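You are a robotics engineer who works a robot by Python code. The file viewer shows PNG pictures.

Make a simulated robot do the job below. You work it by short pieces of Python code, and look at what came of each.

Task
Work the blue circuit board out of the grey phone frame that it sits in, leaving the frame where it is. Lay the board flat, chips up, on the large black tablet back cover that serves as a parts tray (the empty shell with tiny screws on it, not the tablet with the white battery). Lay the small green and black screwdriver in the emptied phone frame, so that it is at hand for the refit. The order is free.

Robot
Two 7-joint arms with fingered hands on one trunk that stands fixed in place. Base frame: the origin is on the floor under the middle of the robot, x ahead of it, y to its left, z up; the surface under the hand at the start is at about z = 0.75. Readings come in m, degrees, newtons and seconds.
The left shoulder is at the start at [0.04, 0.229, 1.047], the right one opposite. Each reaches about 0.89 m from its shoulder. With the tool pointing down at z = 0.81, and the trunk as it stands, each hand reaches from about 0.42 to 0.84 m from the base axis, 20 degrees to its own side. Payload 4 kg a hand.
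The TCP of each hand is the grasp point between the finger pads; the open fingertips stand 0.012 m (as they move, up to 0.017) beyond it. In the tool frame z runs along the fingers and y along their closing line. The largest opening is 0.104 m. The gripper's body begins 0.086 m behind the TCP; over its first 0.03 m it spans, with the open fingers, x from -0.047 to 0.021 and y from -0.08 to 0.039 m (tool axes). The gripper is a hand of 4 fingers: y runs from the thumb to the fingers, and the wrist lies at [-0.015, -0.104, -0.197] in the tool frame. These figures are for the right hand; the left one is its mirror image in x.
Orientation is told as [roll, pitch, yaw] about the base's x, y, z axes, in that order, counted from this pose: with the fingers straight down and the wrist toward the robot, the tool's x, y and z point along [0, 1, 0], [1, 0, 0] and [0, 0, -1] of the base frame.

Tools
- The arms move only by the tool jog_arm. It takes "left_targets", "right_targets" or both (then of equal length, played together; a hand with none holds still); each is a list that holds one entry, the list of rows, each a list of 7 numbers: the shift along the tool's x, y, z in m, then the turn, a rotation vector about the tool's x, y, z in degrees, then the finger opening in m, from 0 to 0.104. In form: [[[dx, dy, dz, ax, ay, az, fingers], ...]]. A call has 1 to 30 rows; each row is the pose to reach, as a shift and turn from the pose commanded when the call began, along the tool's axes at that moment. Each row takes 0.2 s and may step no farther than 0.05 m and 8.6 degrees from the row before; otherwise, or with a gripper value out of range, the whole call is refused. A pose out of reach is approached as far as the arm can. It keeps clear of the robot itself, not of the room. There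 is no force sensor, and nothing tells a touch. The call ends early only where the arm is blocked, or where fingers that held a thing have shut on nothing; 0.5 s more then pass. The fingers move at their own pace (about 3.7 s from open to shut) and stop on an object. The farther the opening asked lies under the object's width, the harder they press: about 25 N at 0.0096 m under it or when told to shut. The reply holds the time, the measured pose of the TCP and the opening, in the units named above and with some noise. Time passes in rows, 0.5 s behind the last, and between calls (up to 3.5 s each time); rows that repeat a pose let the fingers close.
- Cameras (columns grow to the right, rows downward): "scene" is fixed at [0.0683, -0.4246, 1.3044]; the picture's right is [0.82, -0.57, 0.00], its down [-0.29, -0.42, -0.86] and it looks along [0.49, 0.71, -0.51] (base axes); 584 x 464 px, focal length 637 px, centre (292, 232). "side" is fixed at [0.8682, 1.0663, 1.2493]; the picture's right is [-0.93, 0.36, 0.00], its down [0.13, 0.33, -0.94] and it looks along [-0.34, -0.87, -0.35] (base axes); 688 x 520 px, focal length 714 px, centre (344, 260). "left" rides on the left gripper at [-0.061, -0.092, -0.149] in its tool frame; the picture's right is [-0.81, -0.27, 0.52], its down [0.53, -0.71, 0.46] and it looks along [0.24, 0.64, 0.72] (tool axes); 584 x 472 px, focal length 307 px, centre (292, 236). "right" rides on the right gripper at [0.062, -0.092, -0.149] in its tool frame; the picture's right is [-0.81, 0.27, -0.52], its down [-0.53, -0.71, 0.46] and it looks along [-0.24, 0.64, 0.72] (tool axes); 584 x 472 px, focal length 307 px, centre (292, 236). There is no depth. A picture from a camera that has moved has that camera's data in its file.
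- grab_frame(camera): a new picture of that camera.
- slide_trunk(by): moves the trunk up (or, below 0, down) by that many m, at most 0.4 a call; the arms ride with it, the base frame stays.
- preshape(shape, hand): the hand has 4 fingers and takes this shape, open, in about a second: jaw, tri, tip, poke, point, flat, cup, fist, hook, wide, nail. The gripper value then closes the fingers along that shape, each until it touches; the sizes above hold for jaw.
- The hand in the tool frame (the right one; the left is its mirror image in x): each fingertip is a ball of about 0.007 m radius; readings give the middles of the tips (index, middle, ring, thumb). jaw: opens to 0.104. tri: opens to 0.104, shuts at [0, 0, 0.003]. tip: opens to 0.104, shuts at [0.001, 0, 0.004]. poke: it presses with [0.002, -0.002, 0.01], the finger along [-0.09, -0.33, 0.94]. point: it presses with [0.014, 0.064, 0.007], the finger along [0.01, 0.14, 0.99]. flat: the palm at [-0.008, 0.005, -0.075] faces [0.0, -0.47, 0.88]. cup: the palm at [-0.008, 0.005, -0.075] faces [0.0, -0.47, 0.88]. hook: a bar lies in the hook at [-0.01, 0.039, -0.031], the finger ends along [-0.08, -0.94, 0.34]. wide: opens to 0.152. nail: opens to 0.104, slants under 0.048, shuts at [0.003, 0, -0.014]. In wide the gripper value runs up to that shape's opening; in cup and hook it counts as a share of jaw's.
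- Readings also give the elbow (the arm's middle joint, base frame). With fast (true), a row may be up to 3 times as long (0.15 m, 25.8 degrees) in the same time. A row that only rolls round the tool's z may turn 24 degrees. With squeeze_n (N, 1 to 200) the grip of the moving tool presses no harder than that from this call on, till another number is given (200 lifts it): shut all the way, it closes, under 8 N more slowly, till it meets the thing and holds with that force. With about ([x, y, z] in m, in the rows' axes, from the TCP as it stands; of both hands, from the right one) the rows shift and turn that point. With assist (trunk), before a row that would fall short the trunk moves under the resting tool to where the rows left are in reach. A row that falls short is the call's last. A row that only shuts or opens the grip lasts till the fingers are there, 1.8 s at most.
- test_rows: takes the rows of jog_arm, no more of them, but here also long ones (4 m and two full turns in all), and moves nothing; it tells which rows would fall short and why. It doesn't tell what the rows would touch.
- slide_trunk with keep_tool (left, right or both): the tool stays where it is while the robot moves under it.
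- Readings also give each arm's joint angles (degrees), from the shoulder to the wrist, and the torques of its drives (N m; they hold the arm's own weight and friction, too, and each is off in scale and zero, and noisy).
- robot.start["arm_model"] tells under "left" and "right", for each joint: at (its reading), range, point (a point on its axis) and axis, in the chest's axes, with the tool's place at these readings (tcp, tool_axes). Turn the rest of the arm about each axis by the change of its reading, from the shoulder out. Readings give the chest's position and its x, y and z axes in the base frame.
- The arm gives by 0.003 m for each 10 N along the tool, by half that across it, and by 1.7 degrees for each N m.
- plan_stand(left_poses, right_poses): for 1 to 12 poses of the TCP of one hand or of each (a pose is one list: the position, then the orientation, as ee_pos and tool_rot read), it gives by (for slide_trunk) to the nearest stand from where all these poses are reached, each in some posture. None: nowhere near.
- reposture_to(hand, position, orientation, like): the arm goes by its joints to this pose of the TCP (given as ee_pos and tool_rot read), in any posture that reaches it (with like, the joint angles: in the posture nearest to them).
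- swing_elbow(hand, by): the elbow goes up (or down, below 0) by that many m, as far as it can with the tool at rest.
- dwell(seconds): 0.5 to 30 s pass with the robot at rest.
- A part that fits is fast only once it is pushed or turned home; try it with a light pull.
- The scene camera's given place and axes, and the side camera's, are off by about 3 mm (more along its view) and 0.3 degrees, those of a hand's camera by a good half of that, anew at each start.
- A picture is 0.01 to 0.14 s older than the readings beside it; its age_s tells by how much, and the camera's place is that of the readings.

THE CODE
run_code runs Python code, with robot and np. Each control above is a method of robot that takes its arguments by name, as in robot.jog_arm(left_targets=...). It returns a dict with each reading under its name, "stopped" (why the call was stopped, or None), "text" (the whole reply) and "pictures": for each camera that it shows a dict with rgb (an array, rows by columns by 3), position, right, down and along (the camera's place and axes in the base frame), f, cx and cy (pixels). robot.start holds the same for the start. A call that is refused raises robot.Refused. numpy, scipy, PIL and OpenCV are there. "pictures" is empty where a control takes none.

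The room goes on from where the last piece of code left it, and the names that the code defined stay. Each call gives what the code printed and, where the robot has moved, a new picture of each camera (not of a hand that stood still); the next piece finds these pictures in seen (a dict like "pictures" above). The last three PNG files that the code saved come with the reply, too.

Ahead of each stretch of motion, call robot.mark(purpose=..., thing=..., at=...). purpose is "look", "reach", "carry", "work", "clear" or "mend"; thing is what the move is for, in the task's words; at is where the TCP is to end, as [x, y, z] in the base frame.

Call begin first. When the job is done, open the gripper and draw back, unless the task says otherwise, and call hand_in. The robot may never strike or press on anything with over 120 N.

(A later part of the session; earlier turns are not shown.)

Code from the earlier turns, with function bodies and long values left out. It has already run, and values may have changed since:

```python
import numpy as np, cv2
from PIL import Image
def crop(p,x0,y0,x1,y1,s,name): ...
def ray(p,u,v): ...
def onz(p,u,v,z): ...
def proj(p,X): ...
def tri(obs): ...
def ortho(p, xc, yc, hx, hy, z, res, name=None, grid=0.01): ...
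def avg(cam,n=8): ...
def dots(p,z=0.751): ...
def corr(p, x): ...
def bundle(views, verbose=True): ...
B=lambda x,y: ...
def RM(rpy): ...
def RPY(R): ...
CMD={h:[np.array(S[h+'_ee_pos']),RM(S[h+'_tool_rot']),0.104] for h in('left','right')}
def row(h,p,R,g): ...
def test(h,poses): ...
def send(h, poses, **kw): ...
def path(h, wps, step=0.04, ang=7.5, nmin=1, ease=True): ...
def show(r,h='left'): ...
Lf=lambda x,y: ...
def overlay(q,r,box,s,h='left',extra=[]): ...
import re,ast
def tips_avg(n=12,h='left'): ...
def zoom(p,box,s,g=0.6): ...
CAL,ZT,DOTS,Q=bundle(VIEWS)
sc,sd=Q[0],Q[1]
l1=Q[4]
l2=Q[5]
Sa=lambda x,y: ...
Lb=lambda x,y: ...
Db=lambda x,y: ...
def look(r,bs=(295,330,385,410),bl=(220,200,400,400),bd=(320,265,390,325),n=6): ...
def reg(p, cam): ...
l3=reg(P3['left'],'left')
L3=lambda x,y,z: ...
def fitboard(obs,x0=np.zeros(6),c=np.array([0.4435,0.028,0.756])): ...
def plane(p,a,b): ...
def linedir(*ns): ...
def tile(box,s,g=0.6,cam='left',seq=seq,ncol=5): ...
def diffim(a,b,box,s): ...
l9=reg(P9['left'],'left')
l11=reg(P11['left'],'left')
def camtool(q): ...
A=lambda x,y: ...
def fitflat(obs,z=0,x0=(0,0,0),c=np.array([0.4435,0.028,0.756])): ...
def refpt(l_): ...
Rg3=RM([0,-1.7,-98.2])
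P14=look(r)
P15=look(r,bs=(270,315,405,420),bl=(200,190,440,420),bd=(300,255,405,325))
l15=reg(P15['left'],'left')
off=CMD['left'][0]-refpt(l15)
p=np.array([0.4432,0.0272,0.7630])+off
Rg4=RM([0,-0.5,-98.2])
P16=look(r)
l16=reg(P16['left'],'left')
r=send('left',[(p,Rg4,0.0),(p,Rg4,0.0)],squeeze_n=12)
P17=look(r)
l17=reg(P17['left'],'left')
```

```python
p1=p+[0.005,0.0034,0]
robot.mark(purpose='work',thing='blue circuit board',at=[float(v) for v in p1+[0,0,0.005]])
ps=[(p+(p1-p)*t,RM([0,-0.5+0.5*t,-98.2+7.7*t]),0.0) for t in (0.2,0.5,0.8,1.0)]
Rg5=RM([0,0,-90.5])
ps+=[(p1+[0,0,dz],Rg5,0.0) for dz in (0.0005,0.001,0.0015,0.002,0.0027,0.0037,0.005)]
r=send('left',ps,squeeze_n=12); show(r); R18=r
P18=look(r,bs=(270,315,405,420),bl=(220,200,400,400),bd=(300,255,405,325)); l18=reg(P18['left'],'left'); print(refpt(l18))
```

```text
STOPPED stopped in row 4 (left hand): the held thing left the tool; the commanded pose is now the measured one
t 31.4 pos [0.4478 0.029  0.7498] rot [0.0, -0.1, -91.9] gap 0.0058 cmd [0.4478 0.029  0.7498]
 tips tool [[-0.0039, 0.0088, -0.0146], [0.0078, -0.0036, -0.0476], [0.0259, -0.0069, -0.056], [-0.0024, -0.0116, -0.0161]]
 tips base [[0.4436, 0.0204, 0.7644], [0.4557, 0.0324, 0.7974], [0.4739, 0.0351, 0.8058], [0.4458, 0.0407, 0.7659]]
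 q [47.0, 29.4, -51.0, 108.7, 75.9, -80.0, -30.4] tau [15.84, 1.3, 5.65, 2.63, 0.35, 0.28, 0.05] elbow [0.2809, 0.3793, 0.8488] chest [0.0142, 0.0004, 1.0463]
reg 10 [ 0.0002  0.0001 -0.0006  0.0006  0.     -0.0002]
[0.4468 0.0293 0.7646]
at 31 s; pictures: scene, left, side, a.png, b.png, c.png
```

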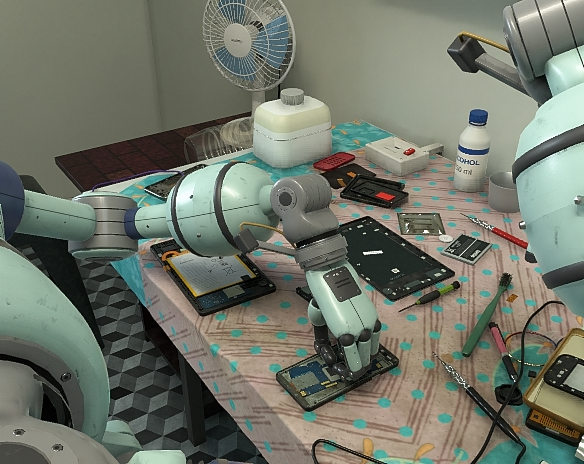

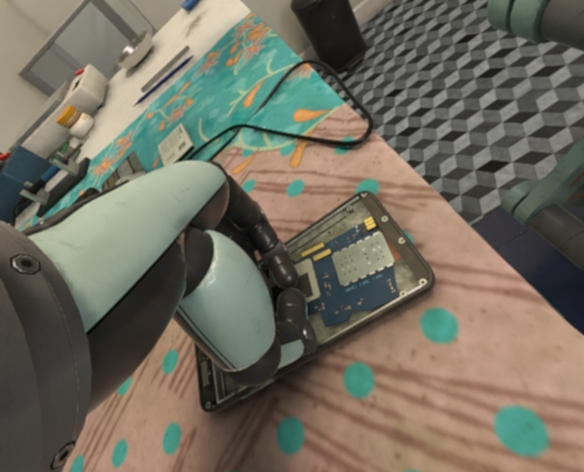

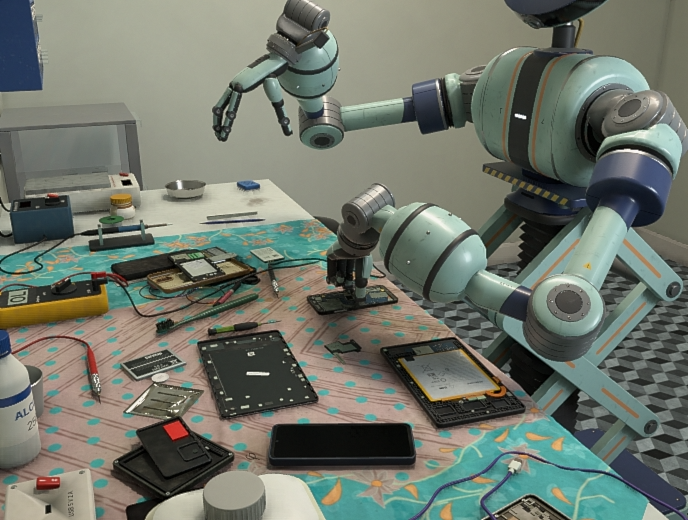

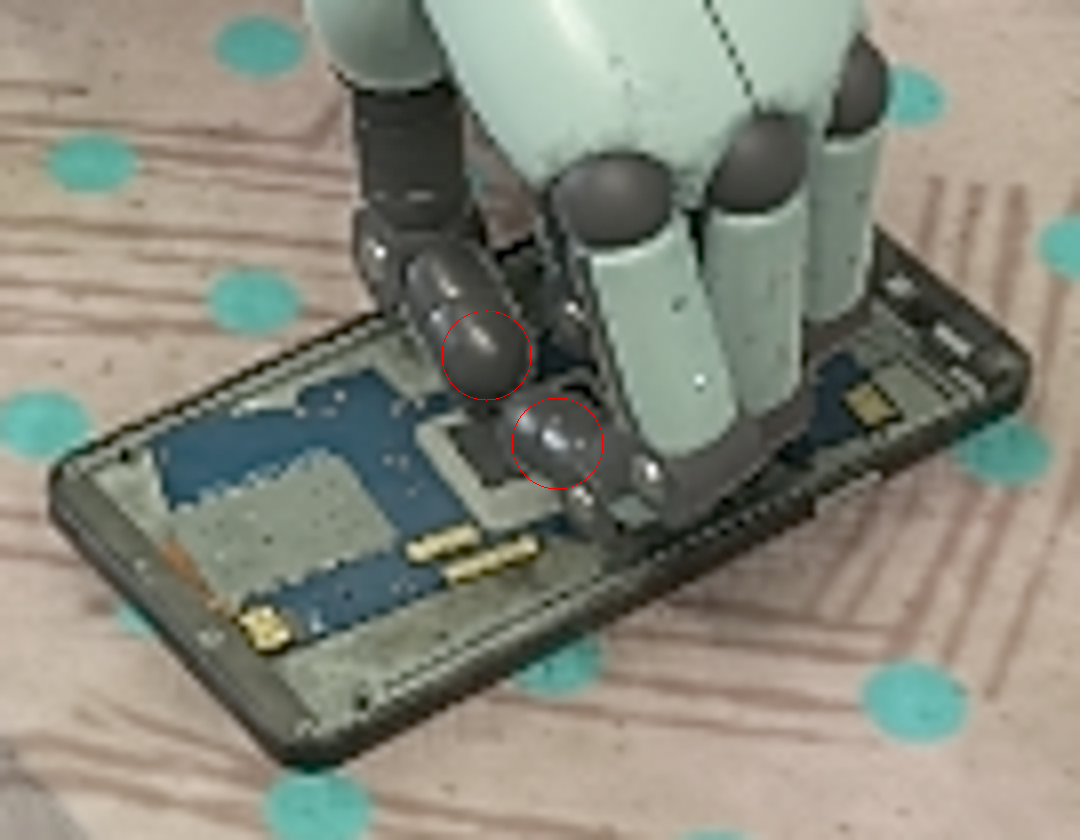

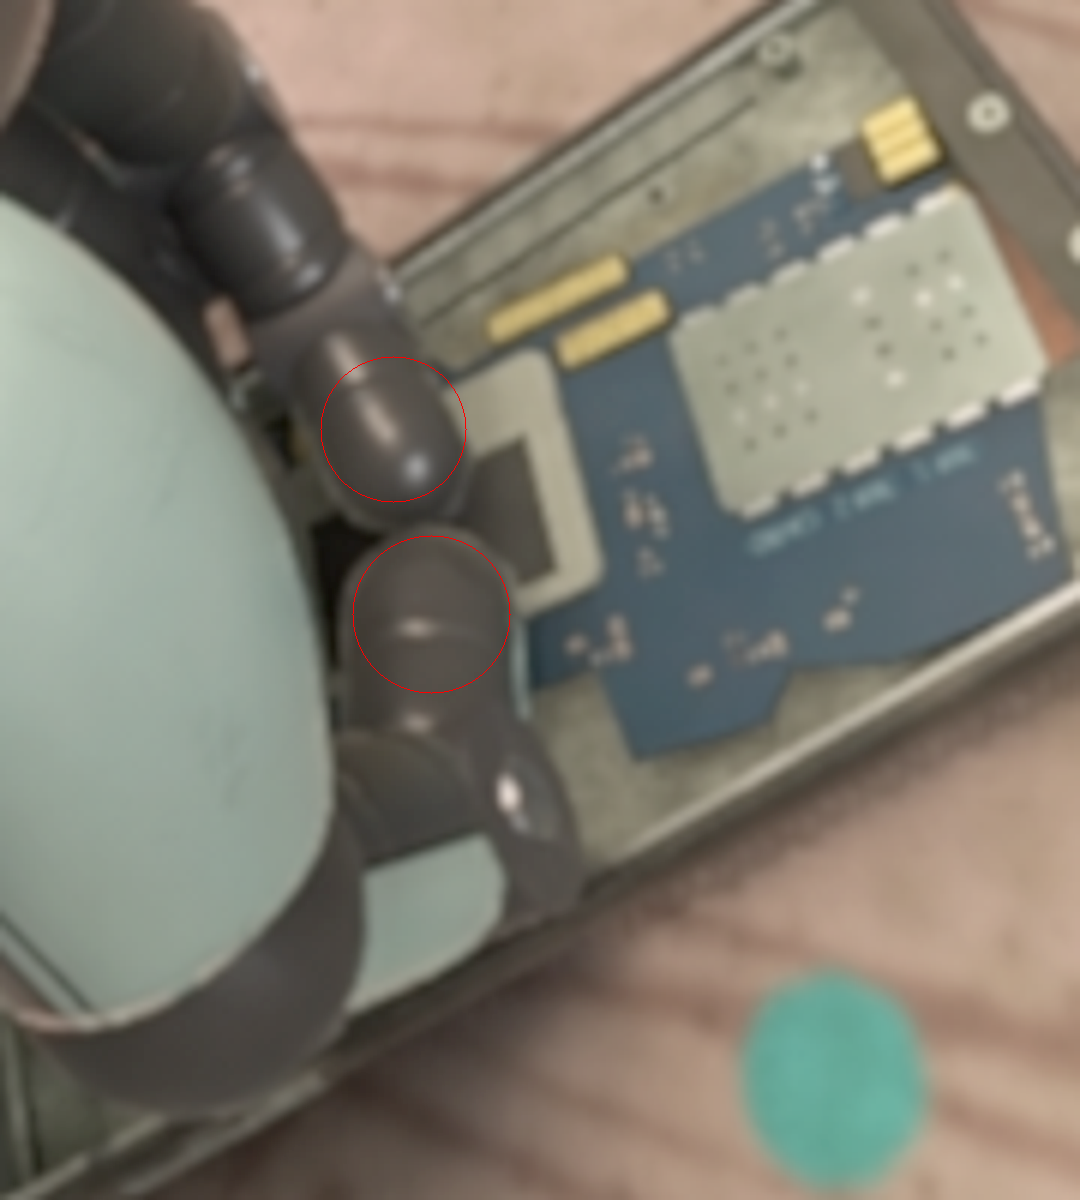

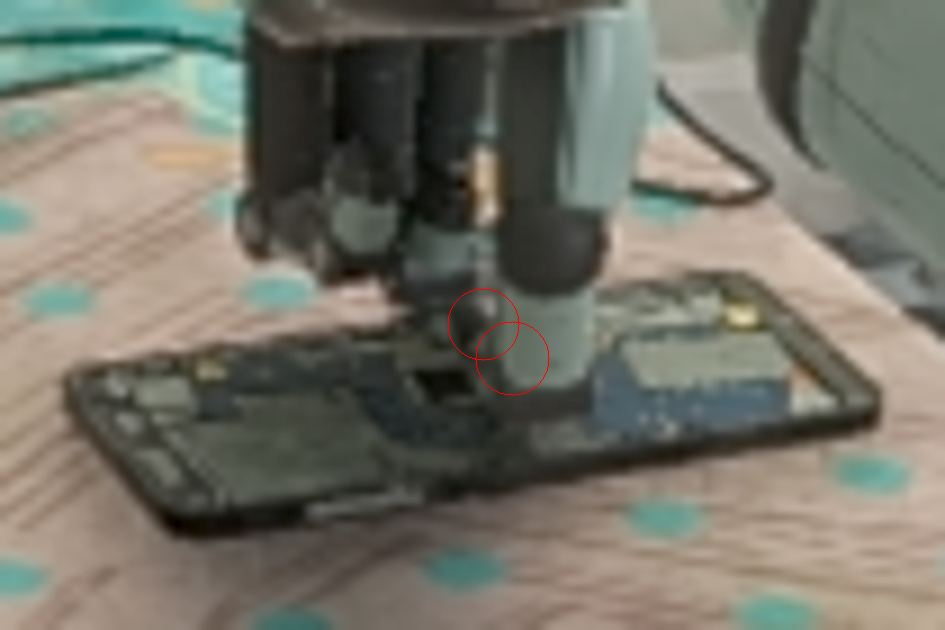

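```python
def tips_abs(n=10,h='left'):
    out=[];rng=np.random.default_rng(1)
    for i in range(n):
        d=rng.uniform(-0.002,0.002,3)
        for sgn in (1,-1):
            r=robot.test_rows(**{h+'_targets':[[list(map(float,np.r_[sgn*d,0,0,0,CMD[h][2]]))]]})
            out.append(np.array(ast.literal_eval(re.search(r'\(base frame\): (\[\[.*\]\])',r['text']).group(1))))
    return np.mean(out,0)
print(tips_abs(), CMD['left'][0])
s18=P18['scene']
ol=[('notch corner',638,760),('chip c',526,437),('chip c1',558,570),('gold near',901,141),('gold long',557,299),('gold short',612,329),('kink',793,668),('h1',861,296),('h2',894,378),('h3',955,284)]
os_=[('notch corner',373,367),('gold near',266,629),('gold long',494,559),('gold short',442,542),('gold far',870,404)]
obs=[(k,l18,np.array([220+x/6,200+y/6])) for k,x,y in ol]+[(k,s18,np.array([270+x/8,315+y/8])) for k,x,y in os_]
x18,T18,Ti18=fitflat(obs)
# heights by plane sweep between the start scene picture and the hand pictures
def patch(q,xc,yc,hx,hy,z): 
    return ortho(q,xc,yc,hx,hy,z,0.0002,None,0).astype(np.float32)
def sweep(name,xc,yc,hx,hy,qs=(l1,l2,l3)):
    zs=np.arange(0.751,0.761,0.0001); res=[]
    for q in qs:
        sc_=[]
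        for z in zs:
            a=cv2.GaussianBlur(patch(sc,xc,yc,hx,hy,z),(0,0),2); b=cv2.GaussianBlur(patch(q,xc,yc,hx,hy,z),(0,0),3)
            a=a-a.mean((0,1)); b=b-b.mean((0,1)); sc_.append((a*b).sum()/np.sqrt((a*a).sum()*(b*b).sum()))
        res.append((round(zs[np.argmax(sc_)],4),round(float(max(sc_)),2)))
    print(name,[(float(a),b) for a,b in res])
sweep('chip edge',0.4395,0.027,0.0035,0.007)
sweep('shield near edge',0.434,0.028,0.003,0.007)
sweep('sim',0.407,0.030,0.008,0.014)
sweep('gold pair',0.428,0.0135,0.006,0.005)
sweep('board left+near corner',0.398,0.053,0.007,0.007)
sweep('board lobe',0.425,0.056,0.012,0.004)
sweep('orange',0.389,0.036,0.002,0.013)
sweep('floor dot',0.412,0.005,0.004,0.0025)
sweep('rim screws',0.3815,0.03,0.003,0.013)
sweep('floor far',0.488,0.047,0.012,0.013,qs=(l11,l9))
sweep('floor far line',0.505,0.045,0.003,0.012,qs=(l11,l9))
sweep('far rim',0.517,0.025,0.004,0.02,qs=(l11,l9))
sweep('table',0.432,0.085,0.01,0.01)
```

```text
[[0.4437 0.0233 0.7636]
 [0.456  0.0331 0.7965]
 [0.473  0.0355 0.8046]
 [0.445  0.0403 0.7644]] [0.4478 0.029  0.7498]
shift [-0.0032  0.0005] yaw -8.98668298477258 rms 0.48005016597156314
chip edge [(0.7575, 0.96), (0.7577, 0.95), (0.7577, 0.93)]
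shield near edge [(0.7572, 0.99), (0.7572, 0.99), (0.757, 0.98)]
sim [(0.7574, 0.88), (0.7574, 0.87), (0.7575, 0.86)]
gold pair [(0.7576, 0.92), (0.7577, 0.92), (0.7578, 0.9)]
board left+near corner [(0.7543, 0.9), (0.7543, 0.91), (0.7542, 0.91)]
board lobe [(0.7555, 0.82), (0.7549, 0.82), (0.7547, 0.85)]
orange [(0.7533, 0.49), (0.7533, 0.55), (0.7532, 0.59)]
floor dot [(0.7595, 0.72), (0.759, 0.76), (0.7587, 0.69)]
rim screws [(0.7573, 0.88), (0.7573, 0.87), (0.7573, 0.88)]
floor far [(0.753, 0.4), (0.7537, 0.55)]
floor far line [(0.7556, 0.59), (0.7549, 0.59)]
far rim [(0.7575, 0.93), (0.7578, 0.92)]
table [(0.751, 0.93), (0.751, 0.9), (0.751, 0.84)]
at 31 s; pictures: scene, side
```

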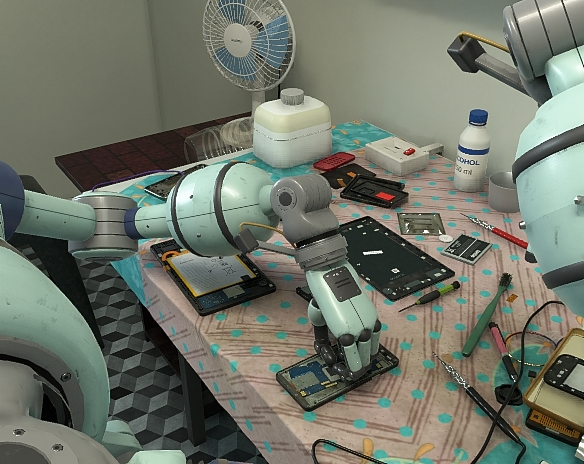

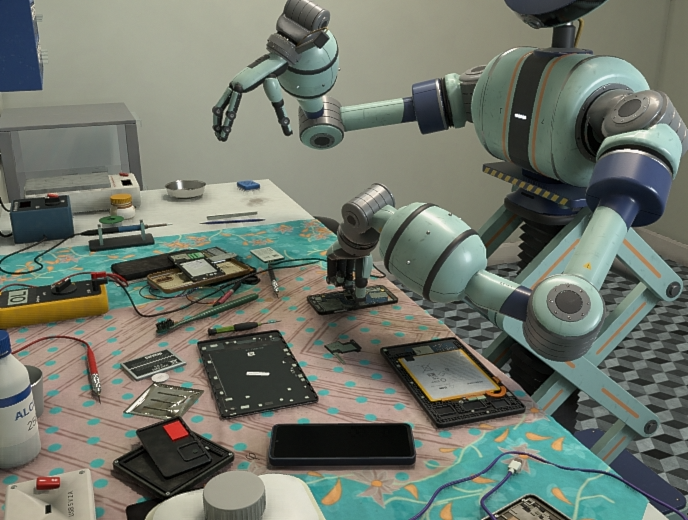

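```python
NC=np.array([0.0023,0.0006,-0.0070])
print('shield far',onz(l2,220+300/6,200+700/6,0.7576),onz(*A(655,312),0.7576),onz(*A(490,398),0.7566),'connector left',L3(541,352,0.7567))
g=T18([0.4493,0.0277,0.7555]); rpyX=[-15,-1.4,-9.6]; RX=RM(rpyX); tX=g-RX@NC; print(g,tX)
test('left',[[*(tX+[0,0,0.015]),-5,0,-50],[*tX,*rpyX],[*(tX+[0,0,0.04]),*rpyX],[0.665,0.2,0.79,0,0,-75],[0.665,0.2,0.746,0,0,-75]])
test('left',[[*(tX+[0,0,0.015]),-5,0,-50],[*tX,*rpyX],[*(tX+[0,0,0.04]),*rpyX],[0.665,0.2,0.79,-15,0,-65],[0.665,0.2,0.746,-15,0,-65]])
```

```text
shield far [0.4661 0.0284 0.7576] [0.466  0.0278 0.7576] [0.434  0.0281 0.7566] connector left [0.4264 0.0177 0.7567]
[0.4459 0.0273 0.7555] [0.4448 0.0234 0.7493]
every row is in reach
left fingertips at the last pose, as now bent (base frame): [[0.663, 0.193, 0.76], [0.672, 0.206, 0.793], [0.687, 0.214, 0.801], [0.659, 0.21, 0.761]]
every row is in reach
left fingertips at the last pose, as now bent (base frame): [[0.667, 0.195, 0.76], [0.681, 0.212, 0.789], [0.697, 0.223, 0.792], [0.661, 0.211, 0.761]]
at 31 s; pictures: scene, side
```

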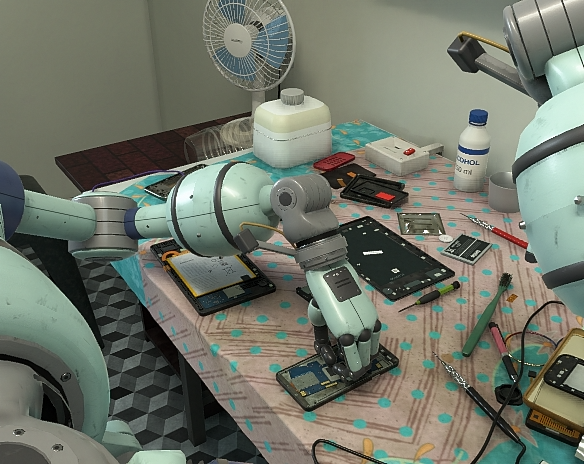

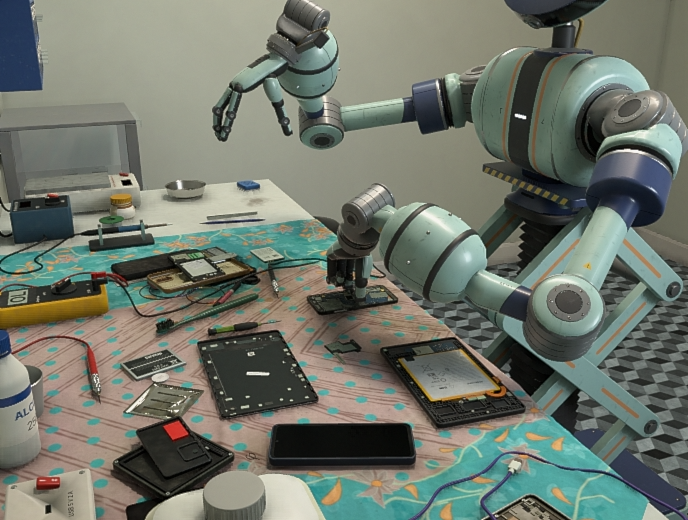

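```python
g=T18([0.4497,0.0277,0.7555]); tX=g-RX@NC
robot.mark(purpose='mend',thing='blue circuit board',at=[float(v) for v in tX])
p0,Rc,_=CMD['left']; first=(p0+[0,0,0.005],Rc,0.0)
sv=CMD['left']; CMD['left']=list(first)
ps=path('left',[(tX+[0.001,0.003,0.013],[-6,-0.5,-55],0.036),(tX+[0,0,0.006],rpyX,0.036)],ang=8.0)
CMD['left']=sv
ps=[first]+[(p,R,0.036) for p,R,_ in ps]; print(len(ps))
r=send('left',ps,squeeze_n=5); show(r); R19=r
P19=look(r,bs=(290,325,380,405),bl=(200,190,380,390)); l19=reg(P19['left'],'left'); print(refpt(l19))
```

```text
13
t 34.4 pos [0.4446 0.0226 0.7562] rot [-15.3, -1.4, -9.5] gap 0.0357 cmd [0.4452 0.0233 0.7553]
 tips tool [[-0.002, 0.025, -0.014], [0.0078, -0.0036, -0.0476], [0.0248, -0.007, -0.0553], [-0.0007, -0.0266, -0.0151]]
 tips base [[0.4692, 0.0203, 0.7708], [0.4433, 0.0432, 0.8], [0.4429, 0.0619, 0.8028], [0.4186, 0.0303, 0.7703]]
 q [30.6, 24.8, -46.2, 129.7, 22.4, -91.3, 56.6] tau [12.37, 0.45, 5.1, 4.41, -0.04, 0.73, 0.15] elbow [0.2209, 0.3552, 0.782] chest [0.0145, 0.0004, 1.0463]
reg 14 [ 0.0001  0.0001  0.0006  0.0028  0.0026 -0.    ]
[0.4463 0.0263 0.7698]
at 34 s; pictures: scene, left, side, a.png, b.png, c.png
```

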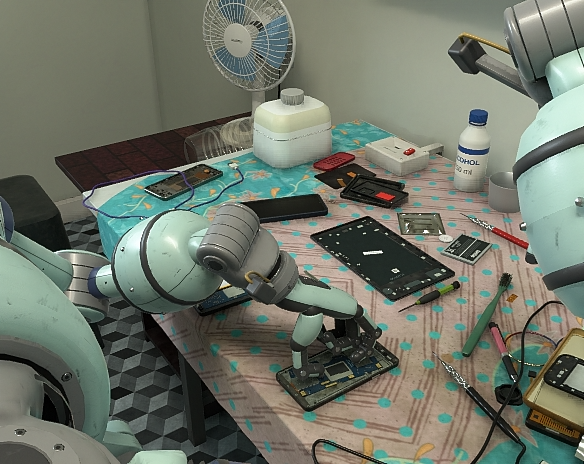

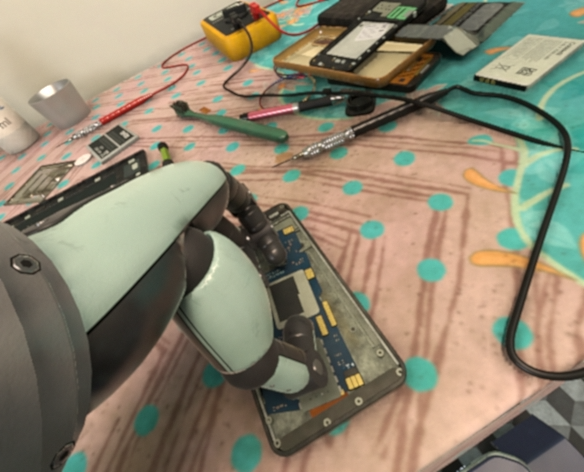

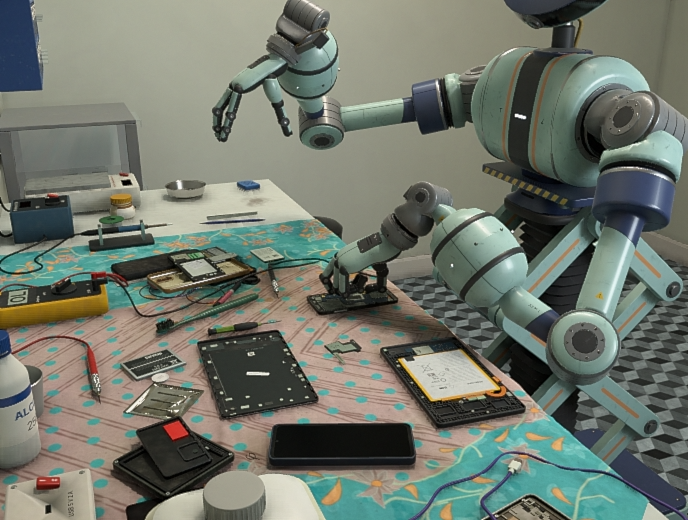

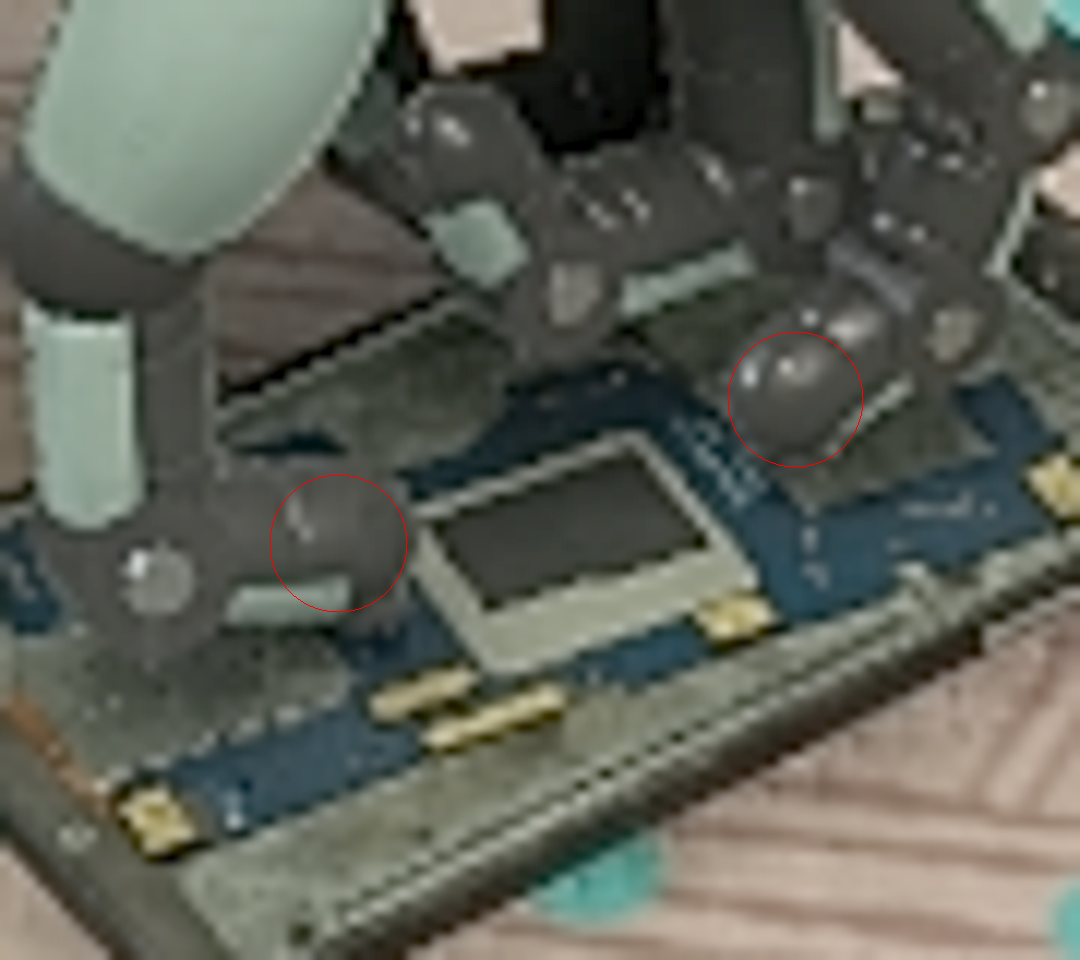

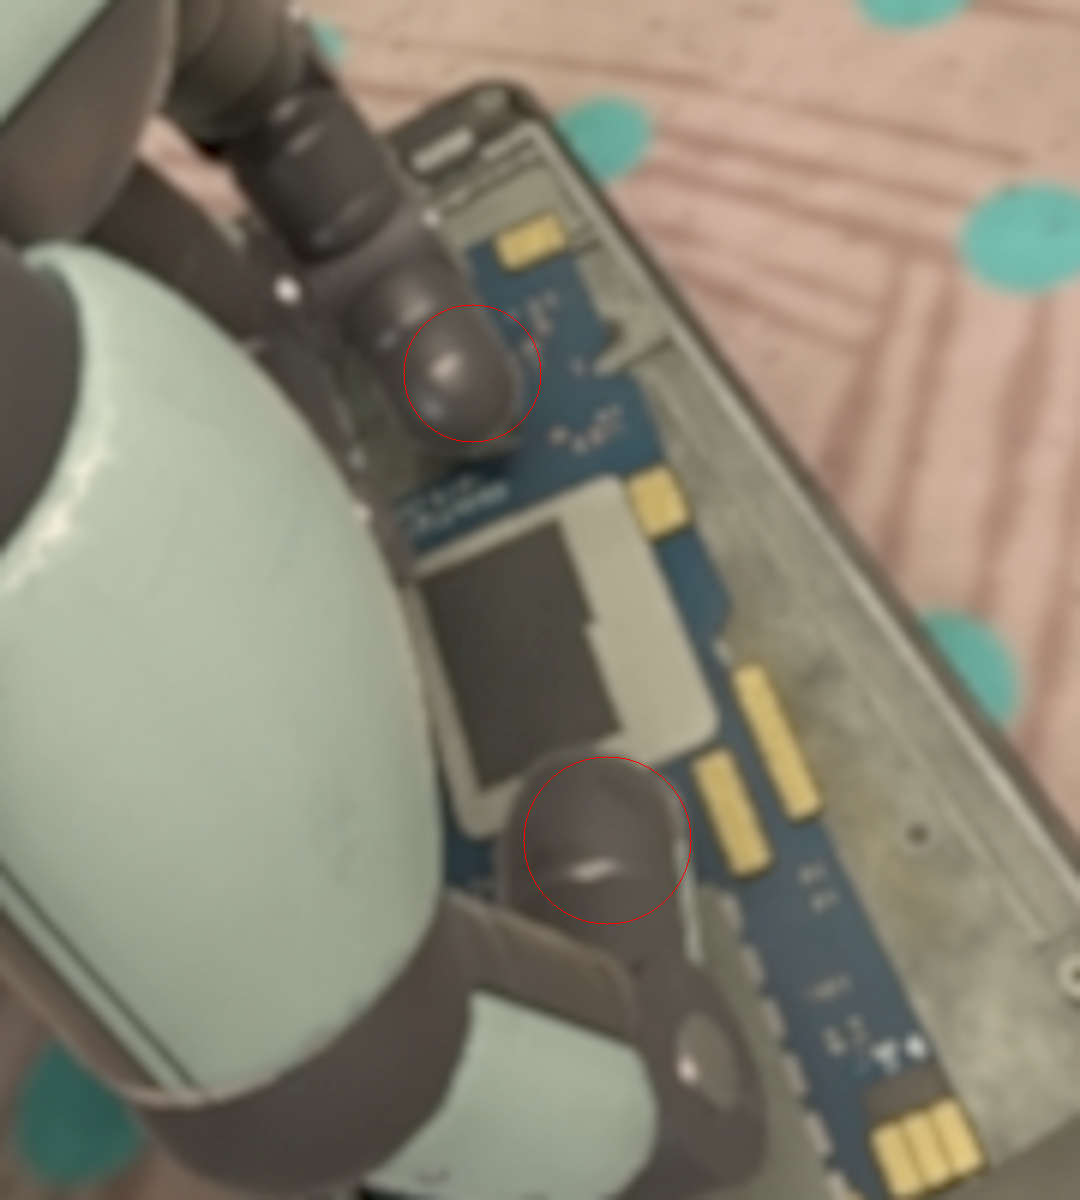

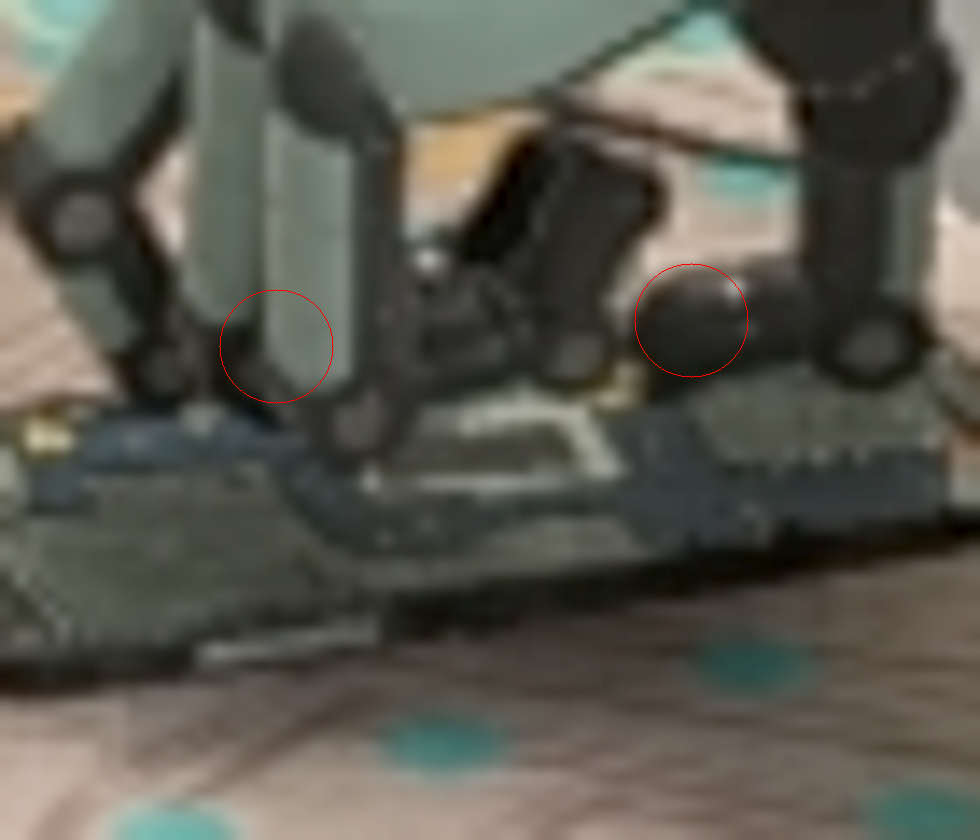

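```python
s19=P19['scene']; d19=P19['side']
ol=[('chip c',626,731),('gold near',928,1146),('gold long',778,741),('gold short',731,813),('gold mid',659,503),('gold far',531,242)]
os_=[('chip c',487,611),('chip c1',425,524),('gold near',158,822),('gold long',496,718),('gold short',424,695),('gold mid',734,617)]
obs=[(k,l19,np.array([200+x/6,190+y/6])) for k,x,y in ol]+[(k,s19,np.array([290+x/12,325+y/12])) for k,x,y in os_]
x19,T19,Ti19=fitflat(obs,z=-0.0003)
X,e=tri([(d19,320+690/14,265+322/14),(l19,200+590/6,190+826/6),(s19,290+335/12,325+535/12)]); print('thumb',X,Ti19(X),e)
X,e=tri([(d19,320+275/14,265+355/14),(l19,200+455/6,190+378/6),(s19,290+797/12,325+397/12)]); print('index',X,Ti19(X),e)
Ta=tips_abs(6); print(Ta,Ti19(Ta[0]),Ti19(Ta[3]))
Image.fromarray(zoom(P19['scene'],(305,345,375,390),18,0.5)).save('a.png')
Image.fromarray(zoom(P19['side'],(325,280,390,302),20,0.5)).save('b.png')
Image.fromarray(zoom(P19['left'],(260,220,370,395),7,0.8)).save('c.png')
```

```text
shift [-0.0036  0.0001] yaw -8.849891793009308 rms 0.3643618058755006
thumb [0.4194 0.0309 0.7708] [0.4228 0.0276 0.7711] [0.0004556009813214474, 0.0011527970428801746, 0.0007369663364964928]
index [0.4701 0.0212 0.7703] [0.4744 0.0258 0.7706] [0.0002963298998250587, 0.00032103446980420963, 0.00021944985639574577]
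[[0.4697 0.021  0.7696]
 [0.4435 0.044  0.7983]
 [0.4435 0.0629 0.8014]
 [0.4198 0.0309 0.7693]] [0.4741 0.0256 0.7699] [0.4231 0.0277 0.7696]
at 34 s; pictures: scene, side, a.png, b.png, c.png
```

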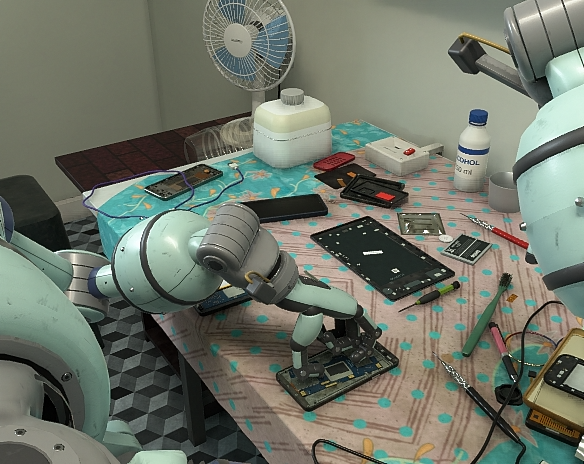

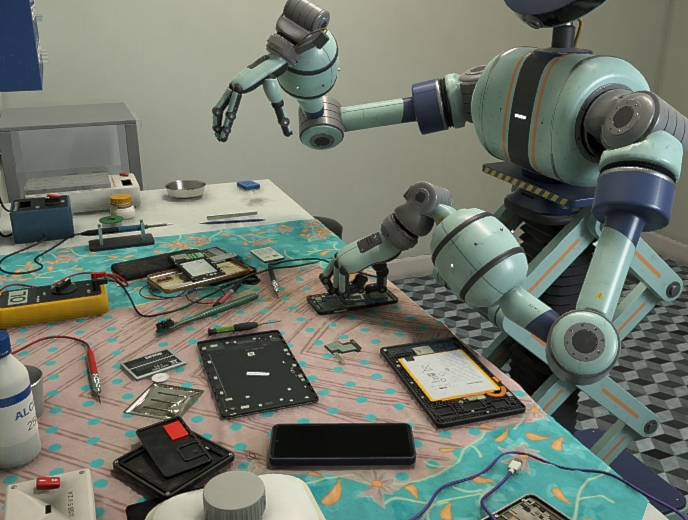

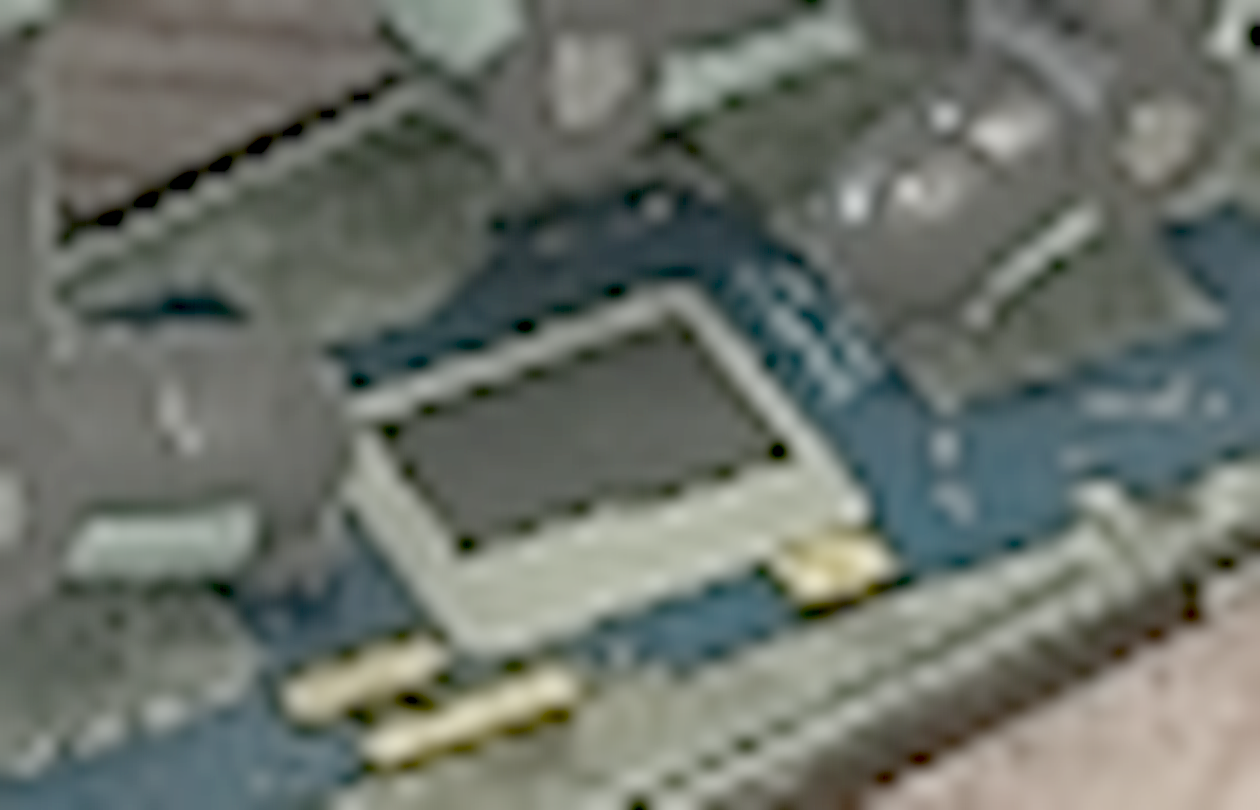

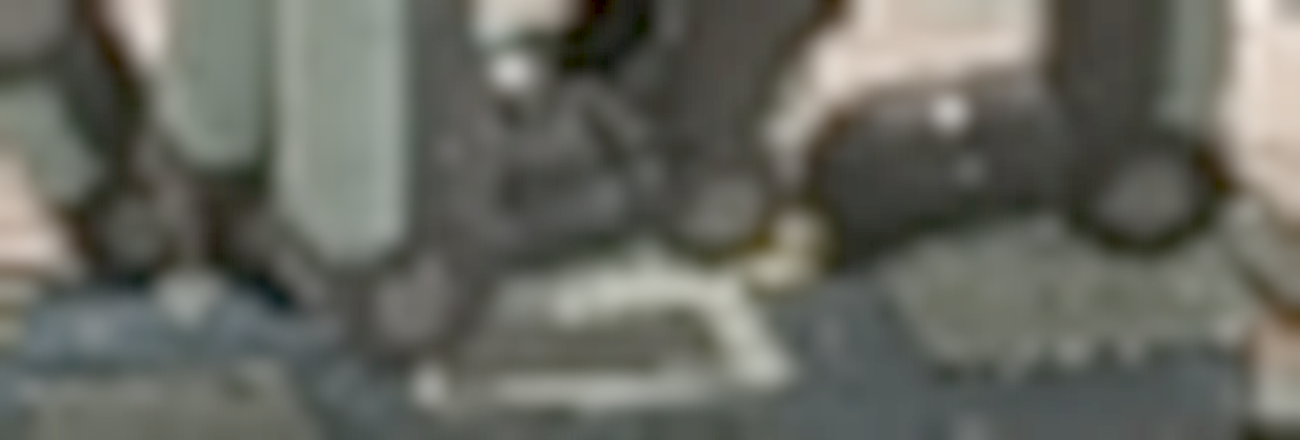

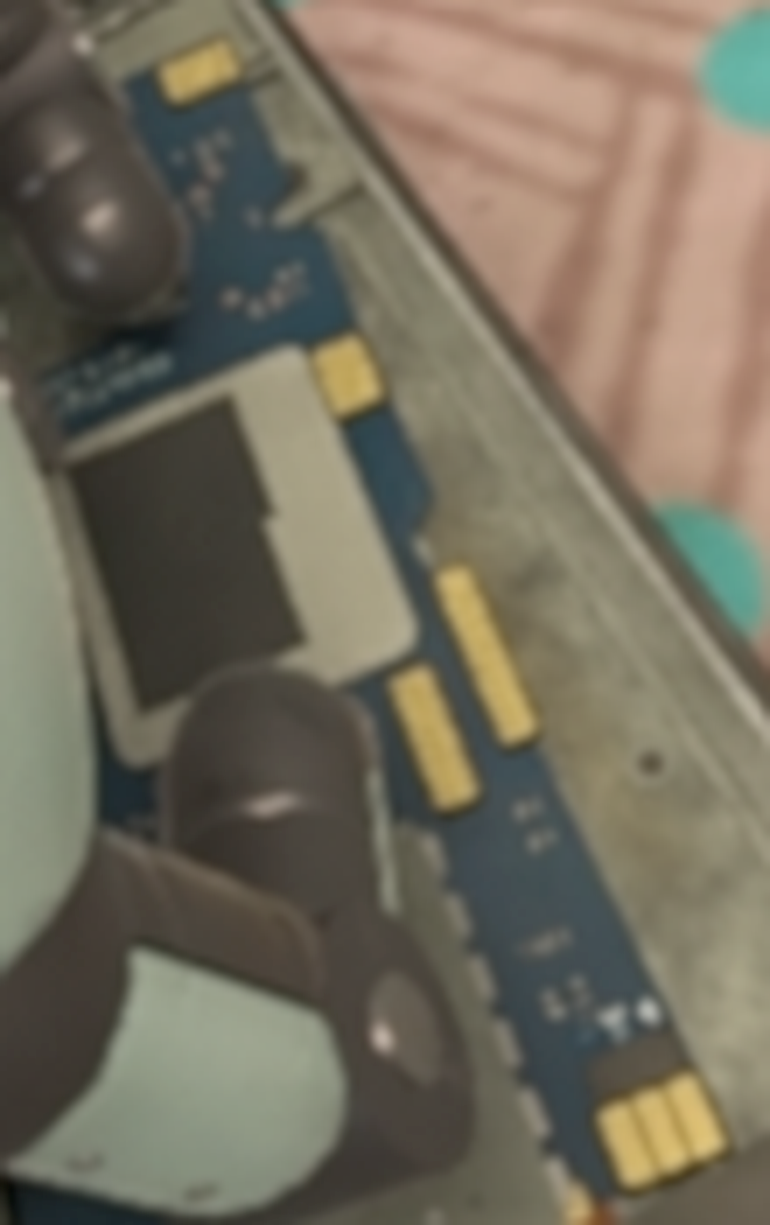

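```python
rpyX=[-15,-1.4,-7.7]; RX=RM(rpyX)
pX=np.array([0.4455,0.0225,0.7485])
robot.mark(purpose='reach',thing='blue circuit board',at=[float(v) for v in pX])
r=send('left',[(pX+[0,0,0.0035],RX,0.036),(pX+[0,0,0.001],RX,0.036),(pX,RX,0.036)]); show(r)
P20={'left':corr(avg('left',6),CAL['left'])}; l20=reg(P20['left'],'left'); print(refpt(l20),Ti19(refpt(l20)))
r=send('left',[(pX,RX,0.0),(pX,RX,0.0)],squeeze_n=5); show(r); R21=r
P21=look(r,bs=(290,325,380,405),bl=(200,190,380,390)); l21=reg(P21['left'],'left'); print(refpt(l21),Ti19(refpt(l21)))
Ta=tips_abs(6); print(Ti19(Ta[0]),Ti19(Ta[3]))
```

```text
t 35.2 pos [0.4459 0.0226 0.7501] rot [-15.3, -1.3, -7.6] gap 0.0358 cmd [0.4455 0.0225 0.7485]
 tips tool [[-0.002, 0.025, -0.014], [0.0078, -0.0036, -0.0476], [0.0248, -0.007, -0.0553], [-0.0007, -0.0266, -0.0151]]
 tips base [[0.4706, 0.0211, 0.7647], [0.444, 0.0431, 0.7939], [0.443, 0.0618, 0.7967], [0.4196, 0.0294, 0.7642]]
 q [29.9, 24.2, -46.7, 129.5, 20.1, -91.7, 58.1] tau [11.62, 0.62, 4.64, 3.1, 0.17, 0.46, -0.01] elbow [0.219, 0.3495, 0.7741] chest [0.0143, 0.0004, 1.0463]
reg 12 [ 0.     -0.0004  0.0013 -0.0003  0.0017  0.0004]
[0.4467 0.0257 0.765 ] [0.4506 0.0267 0.7653]
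STOPPED stopped in row 2 (left hand): the held thing left the tool; the commanded pose is now the measured one
t 36.9 pos [0.4448 0.0231 0.7485] rot [-15.3, -1.2, -7.5] gap 0.0157 cmd [0.4448 0.0231 0.7485]
 tips tool [[-0.0028, 0.0118, -0.0147], [0.0083, -0.0038, -0.0556], [0.0243, -0.0061, -0.0628], [-0.0016, -0.0172, -0.0157]]
 tips base [[0.4563, 0.0228, 0.7637], [0.4429, 0.0462, 0.7998], [0.4429, 0.0637, 0.8025], [0.4278, 0.028, 0.7637]]
 q [29.7, 24.3, -46.8, 129.4, 20.0, -91.6, 58.0] tau [12.45, 0.53, 5.22, 4.4, -0.2, 0.95, 0.04] elbow [0.2179, 0.351, 0.7764] chest [0.0144, 0.0004, 1.0463]
reg 12 [ 0.0001 -0.001   0.0011  0.0018  0.0016  0.0001]
[0.4464 0.0259 0.7635] [0.4502 0.0268 0.7638]
[0.4572 0.024  0.7646] [0.4361 0.0247 0.7647]
at 37 s; pictures: scene, left, side, a.png, b.png, c.png
```

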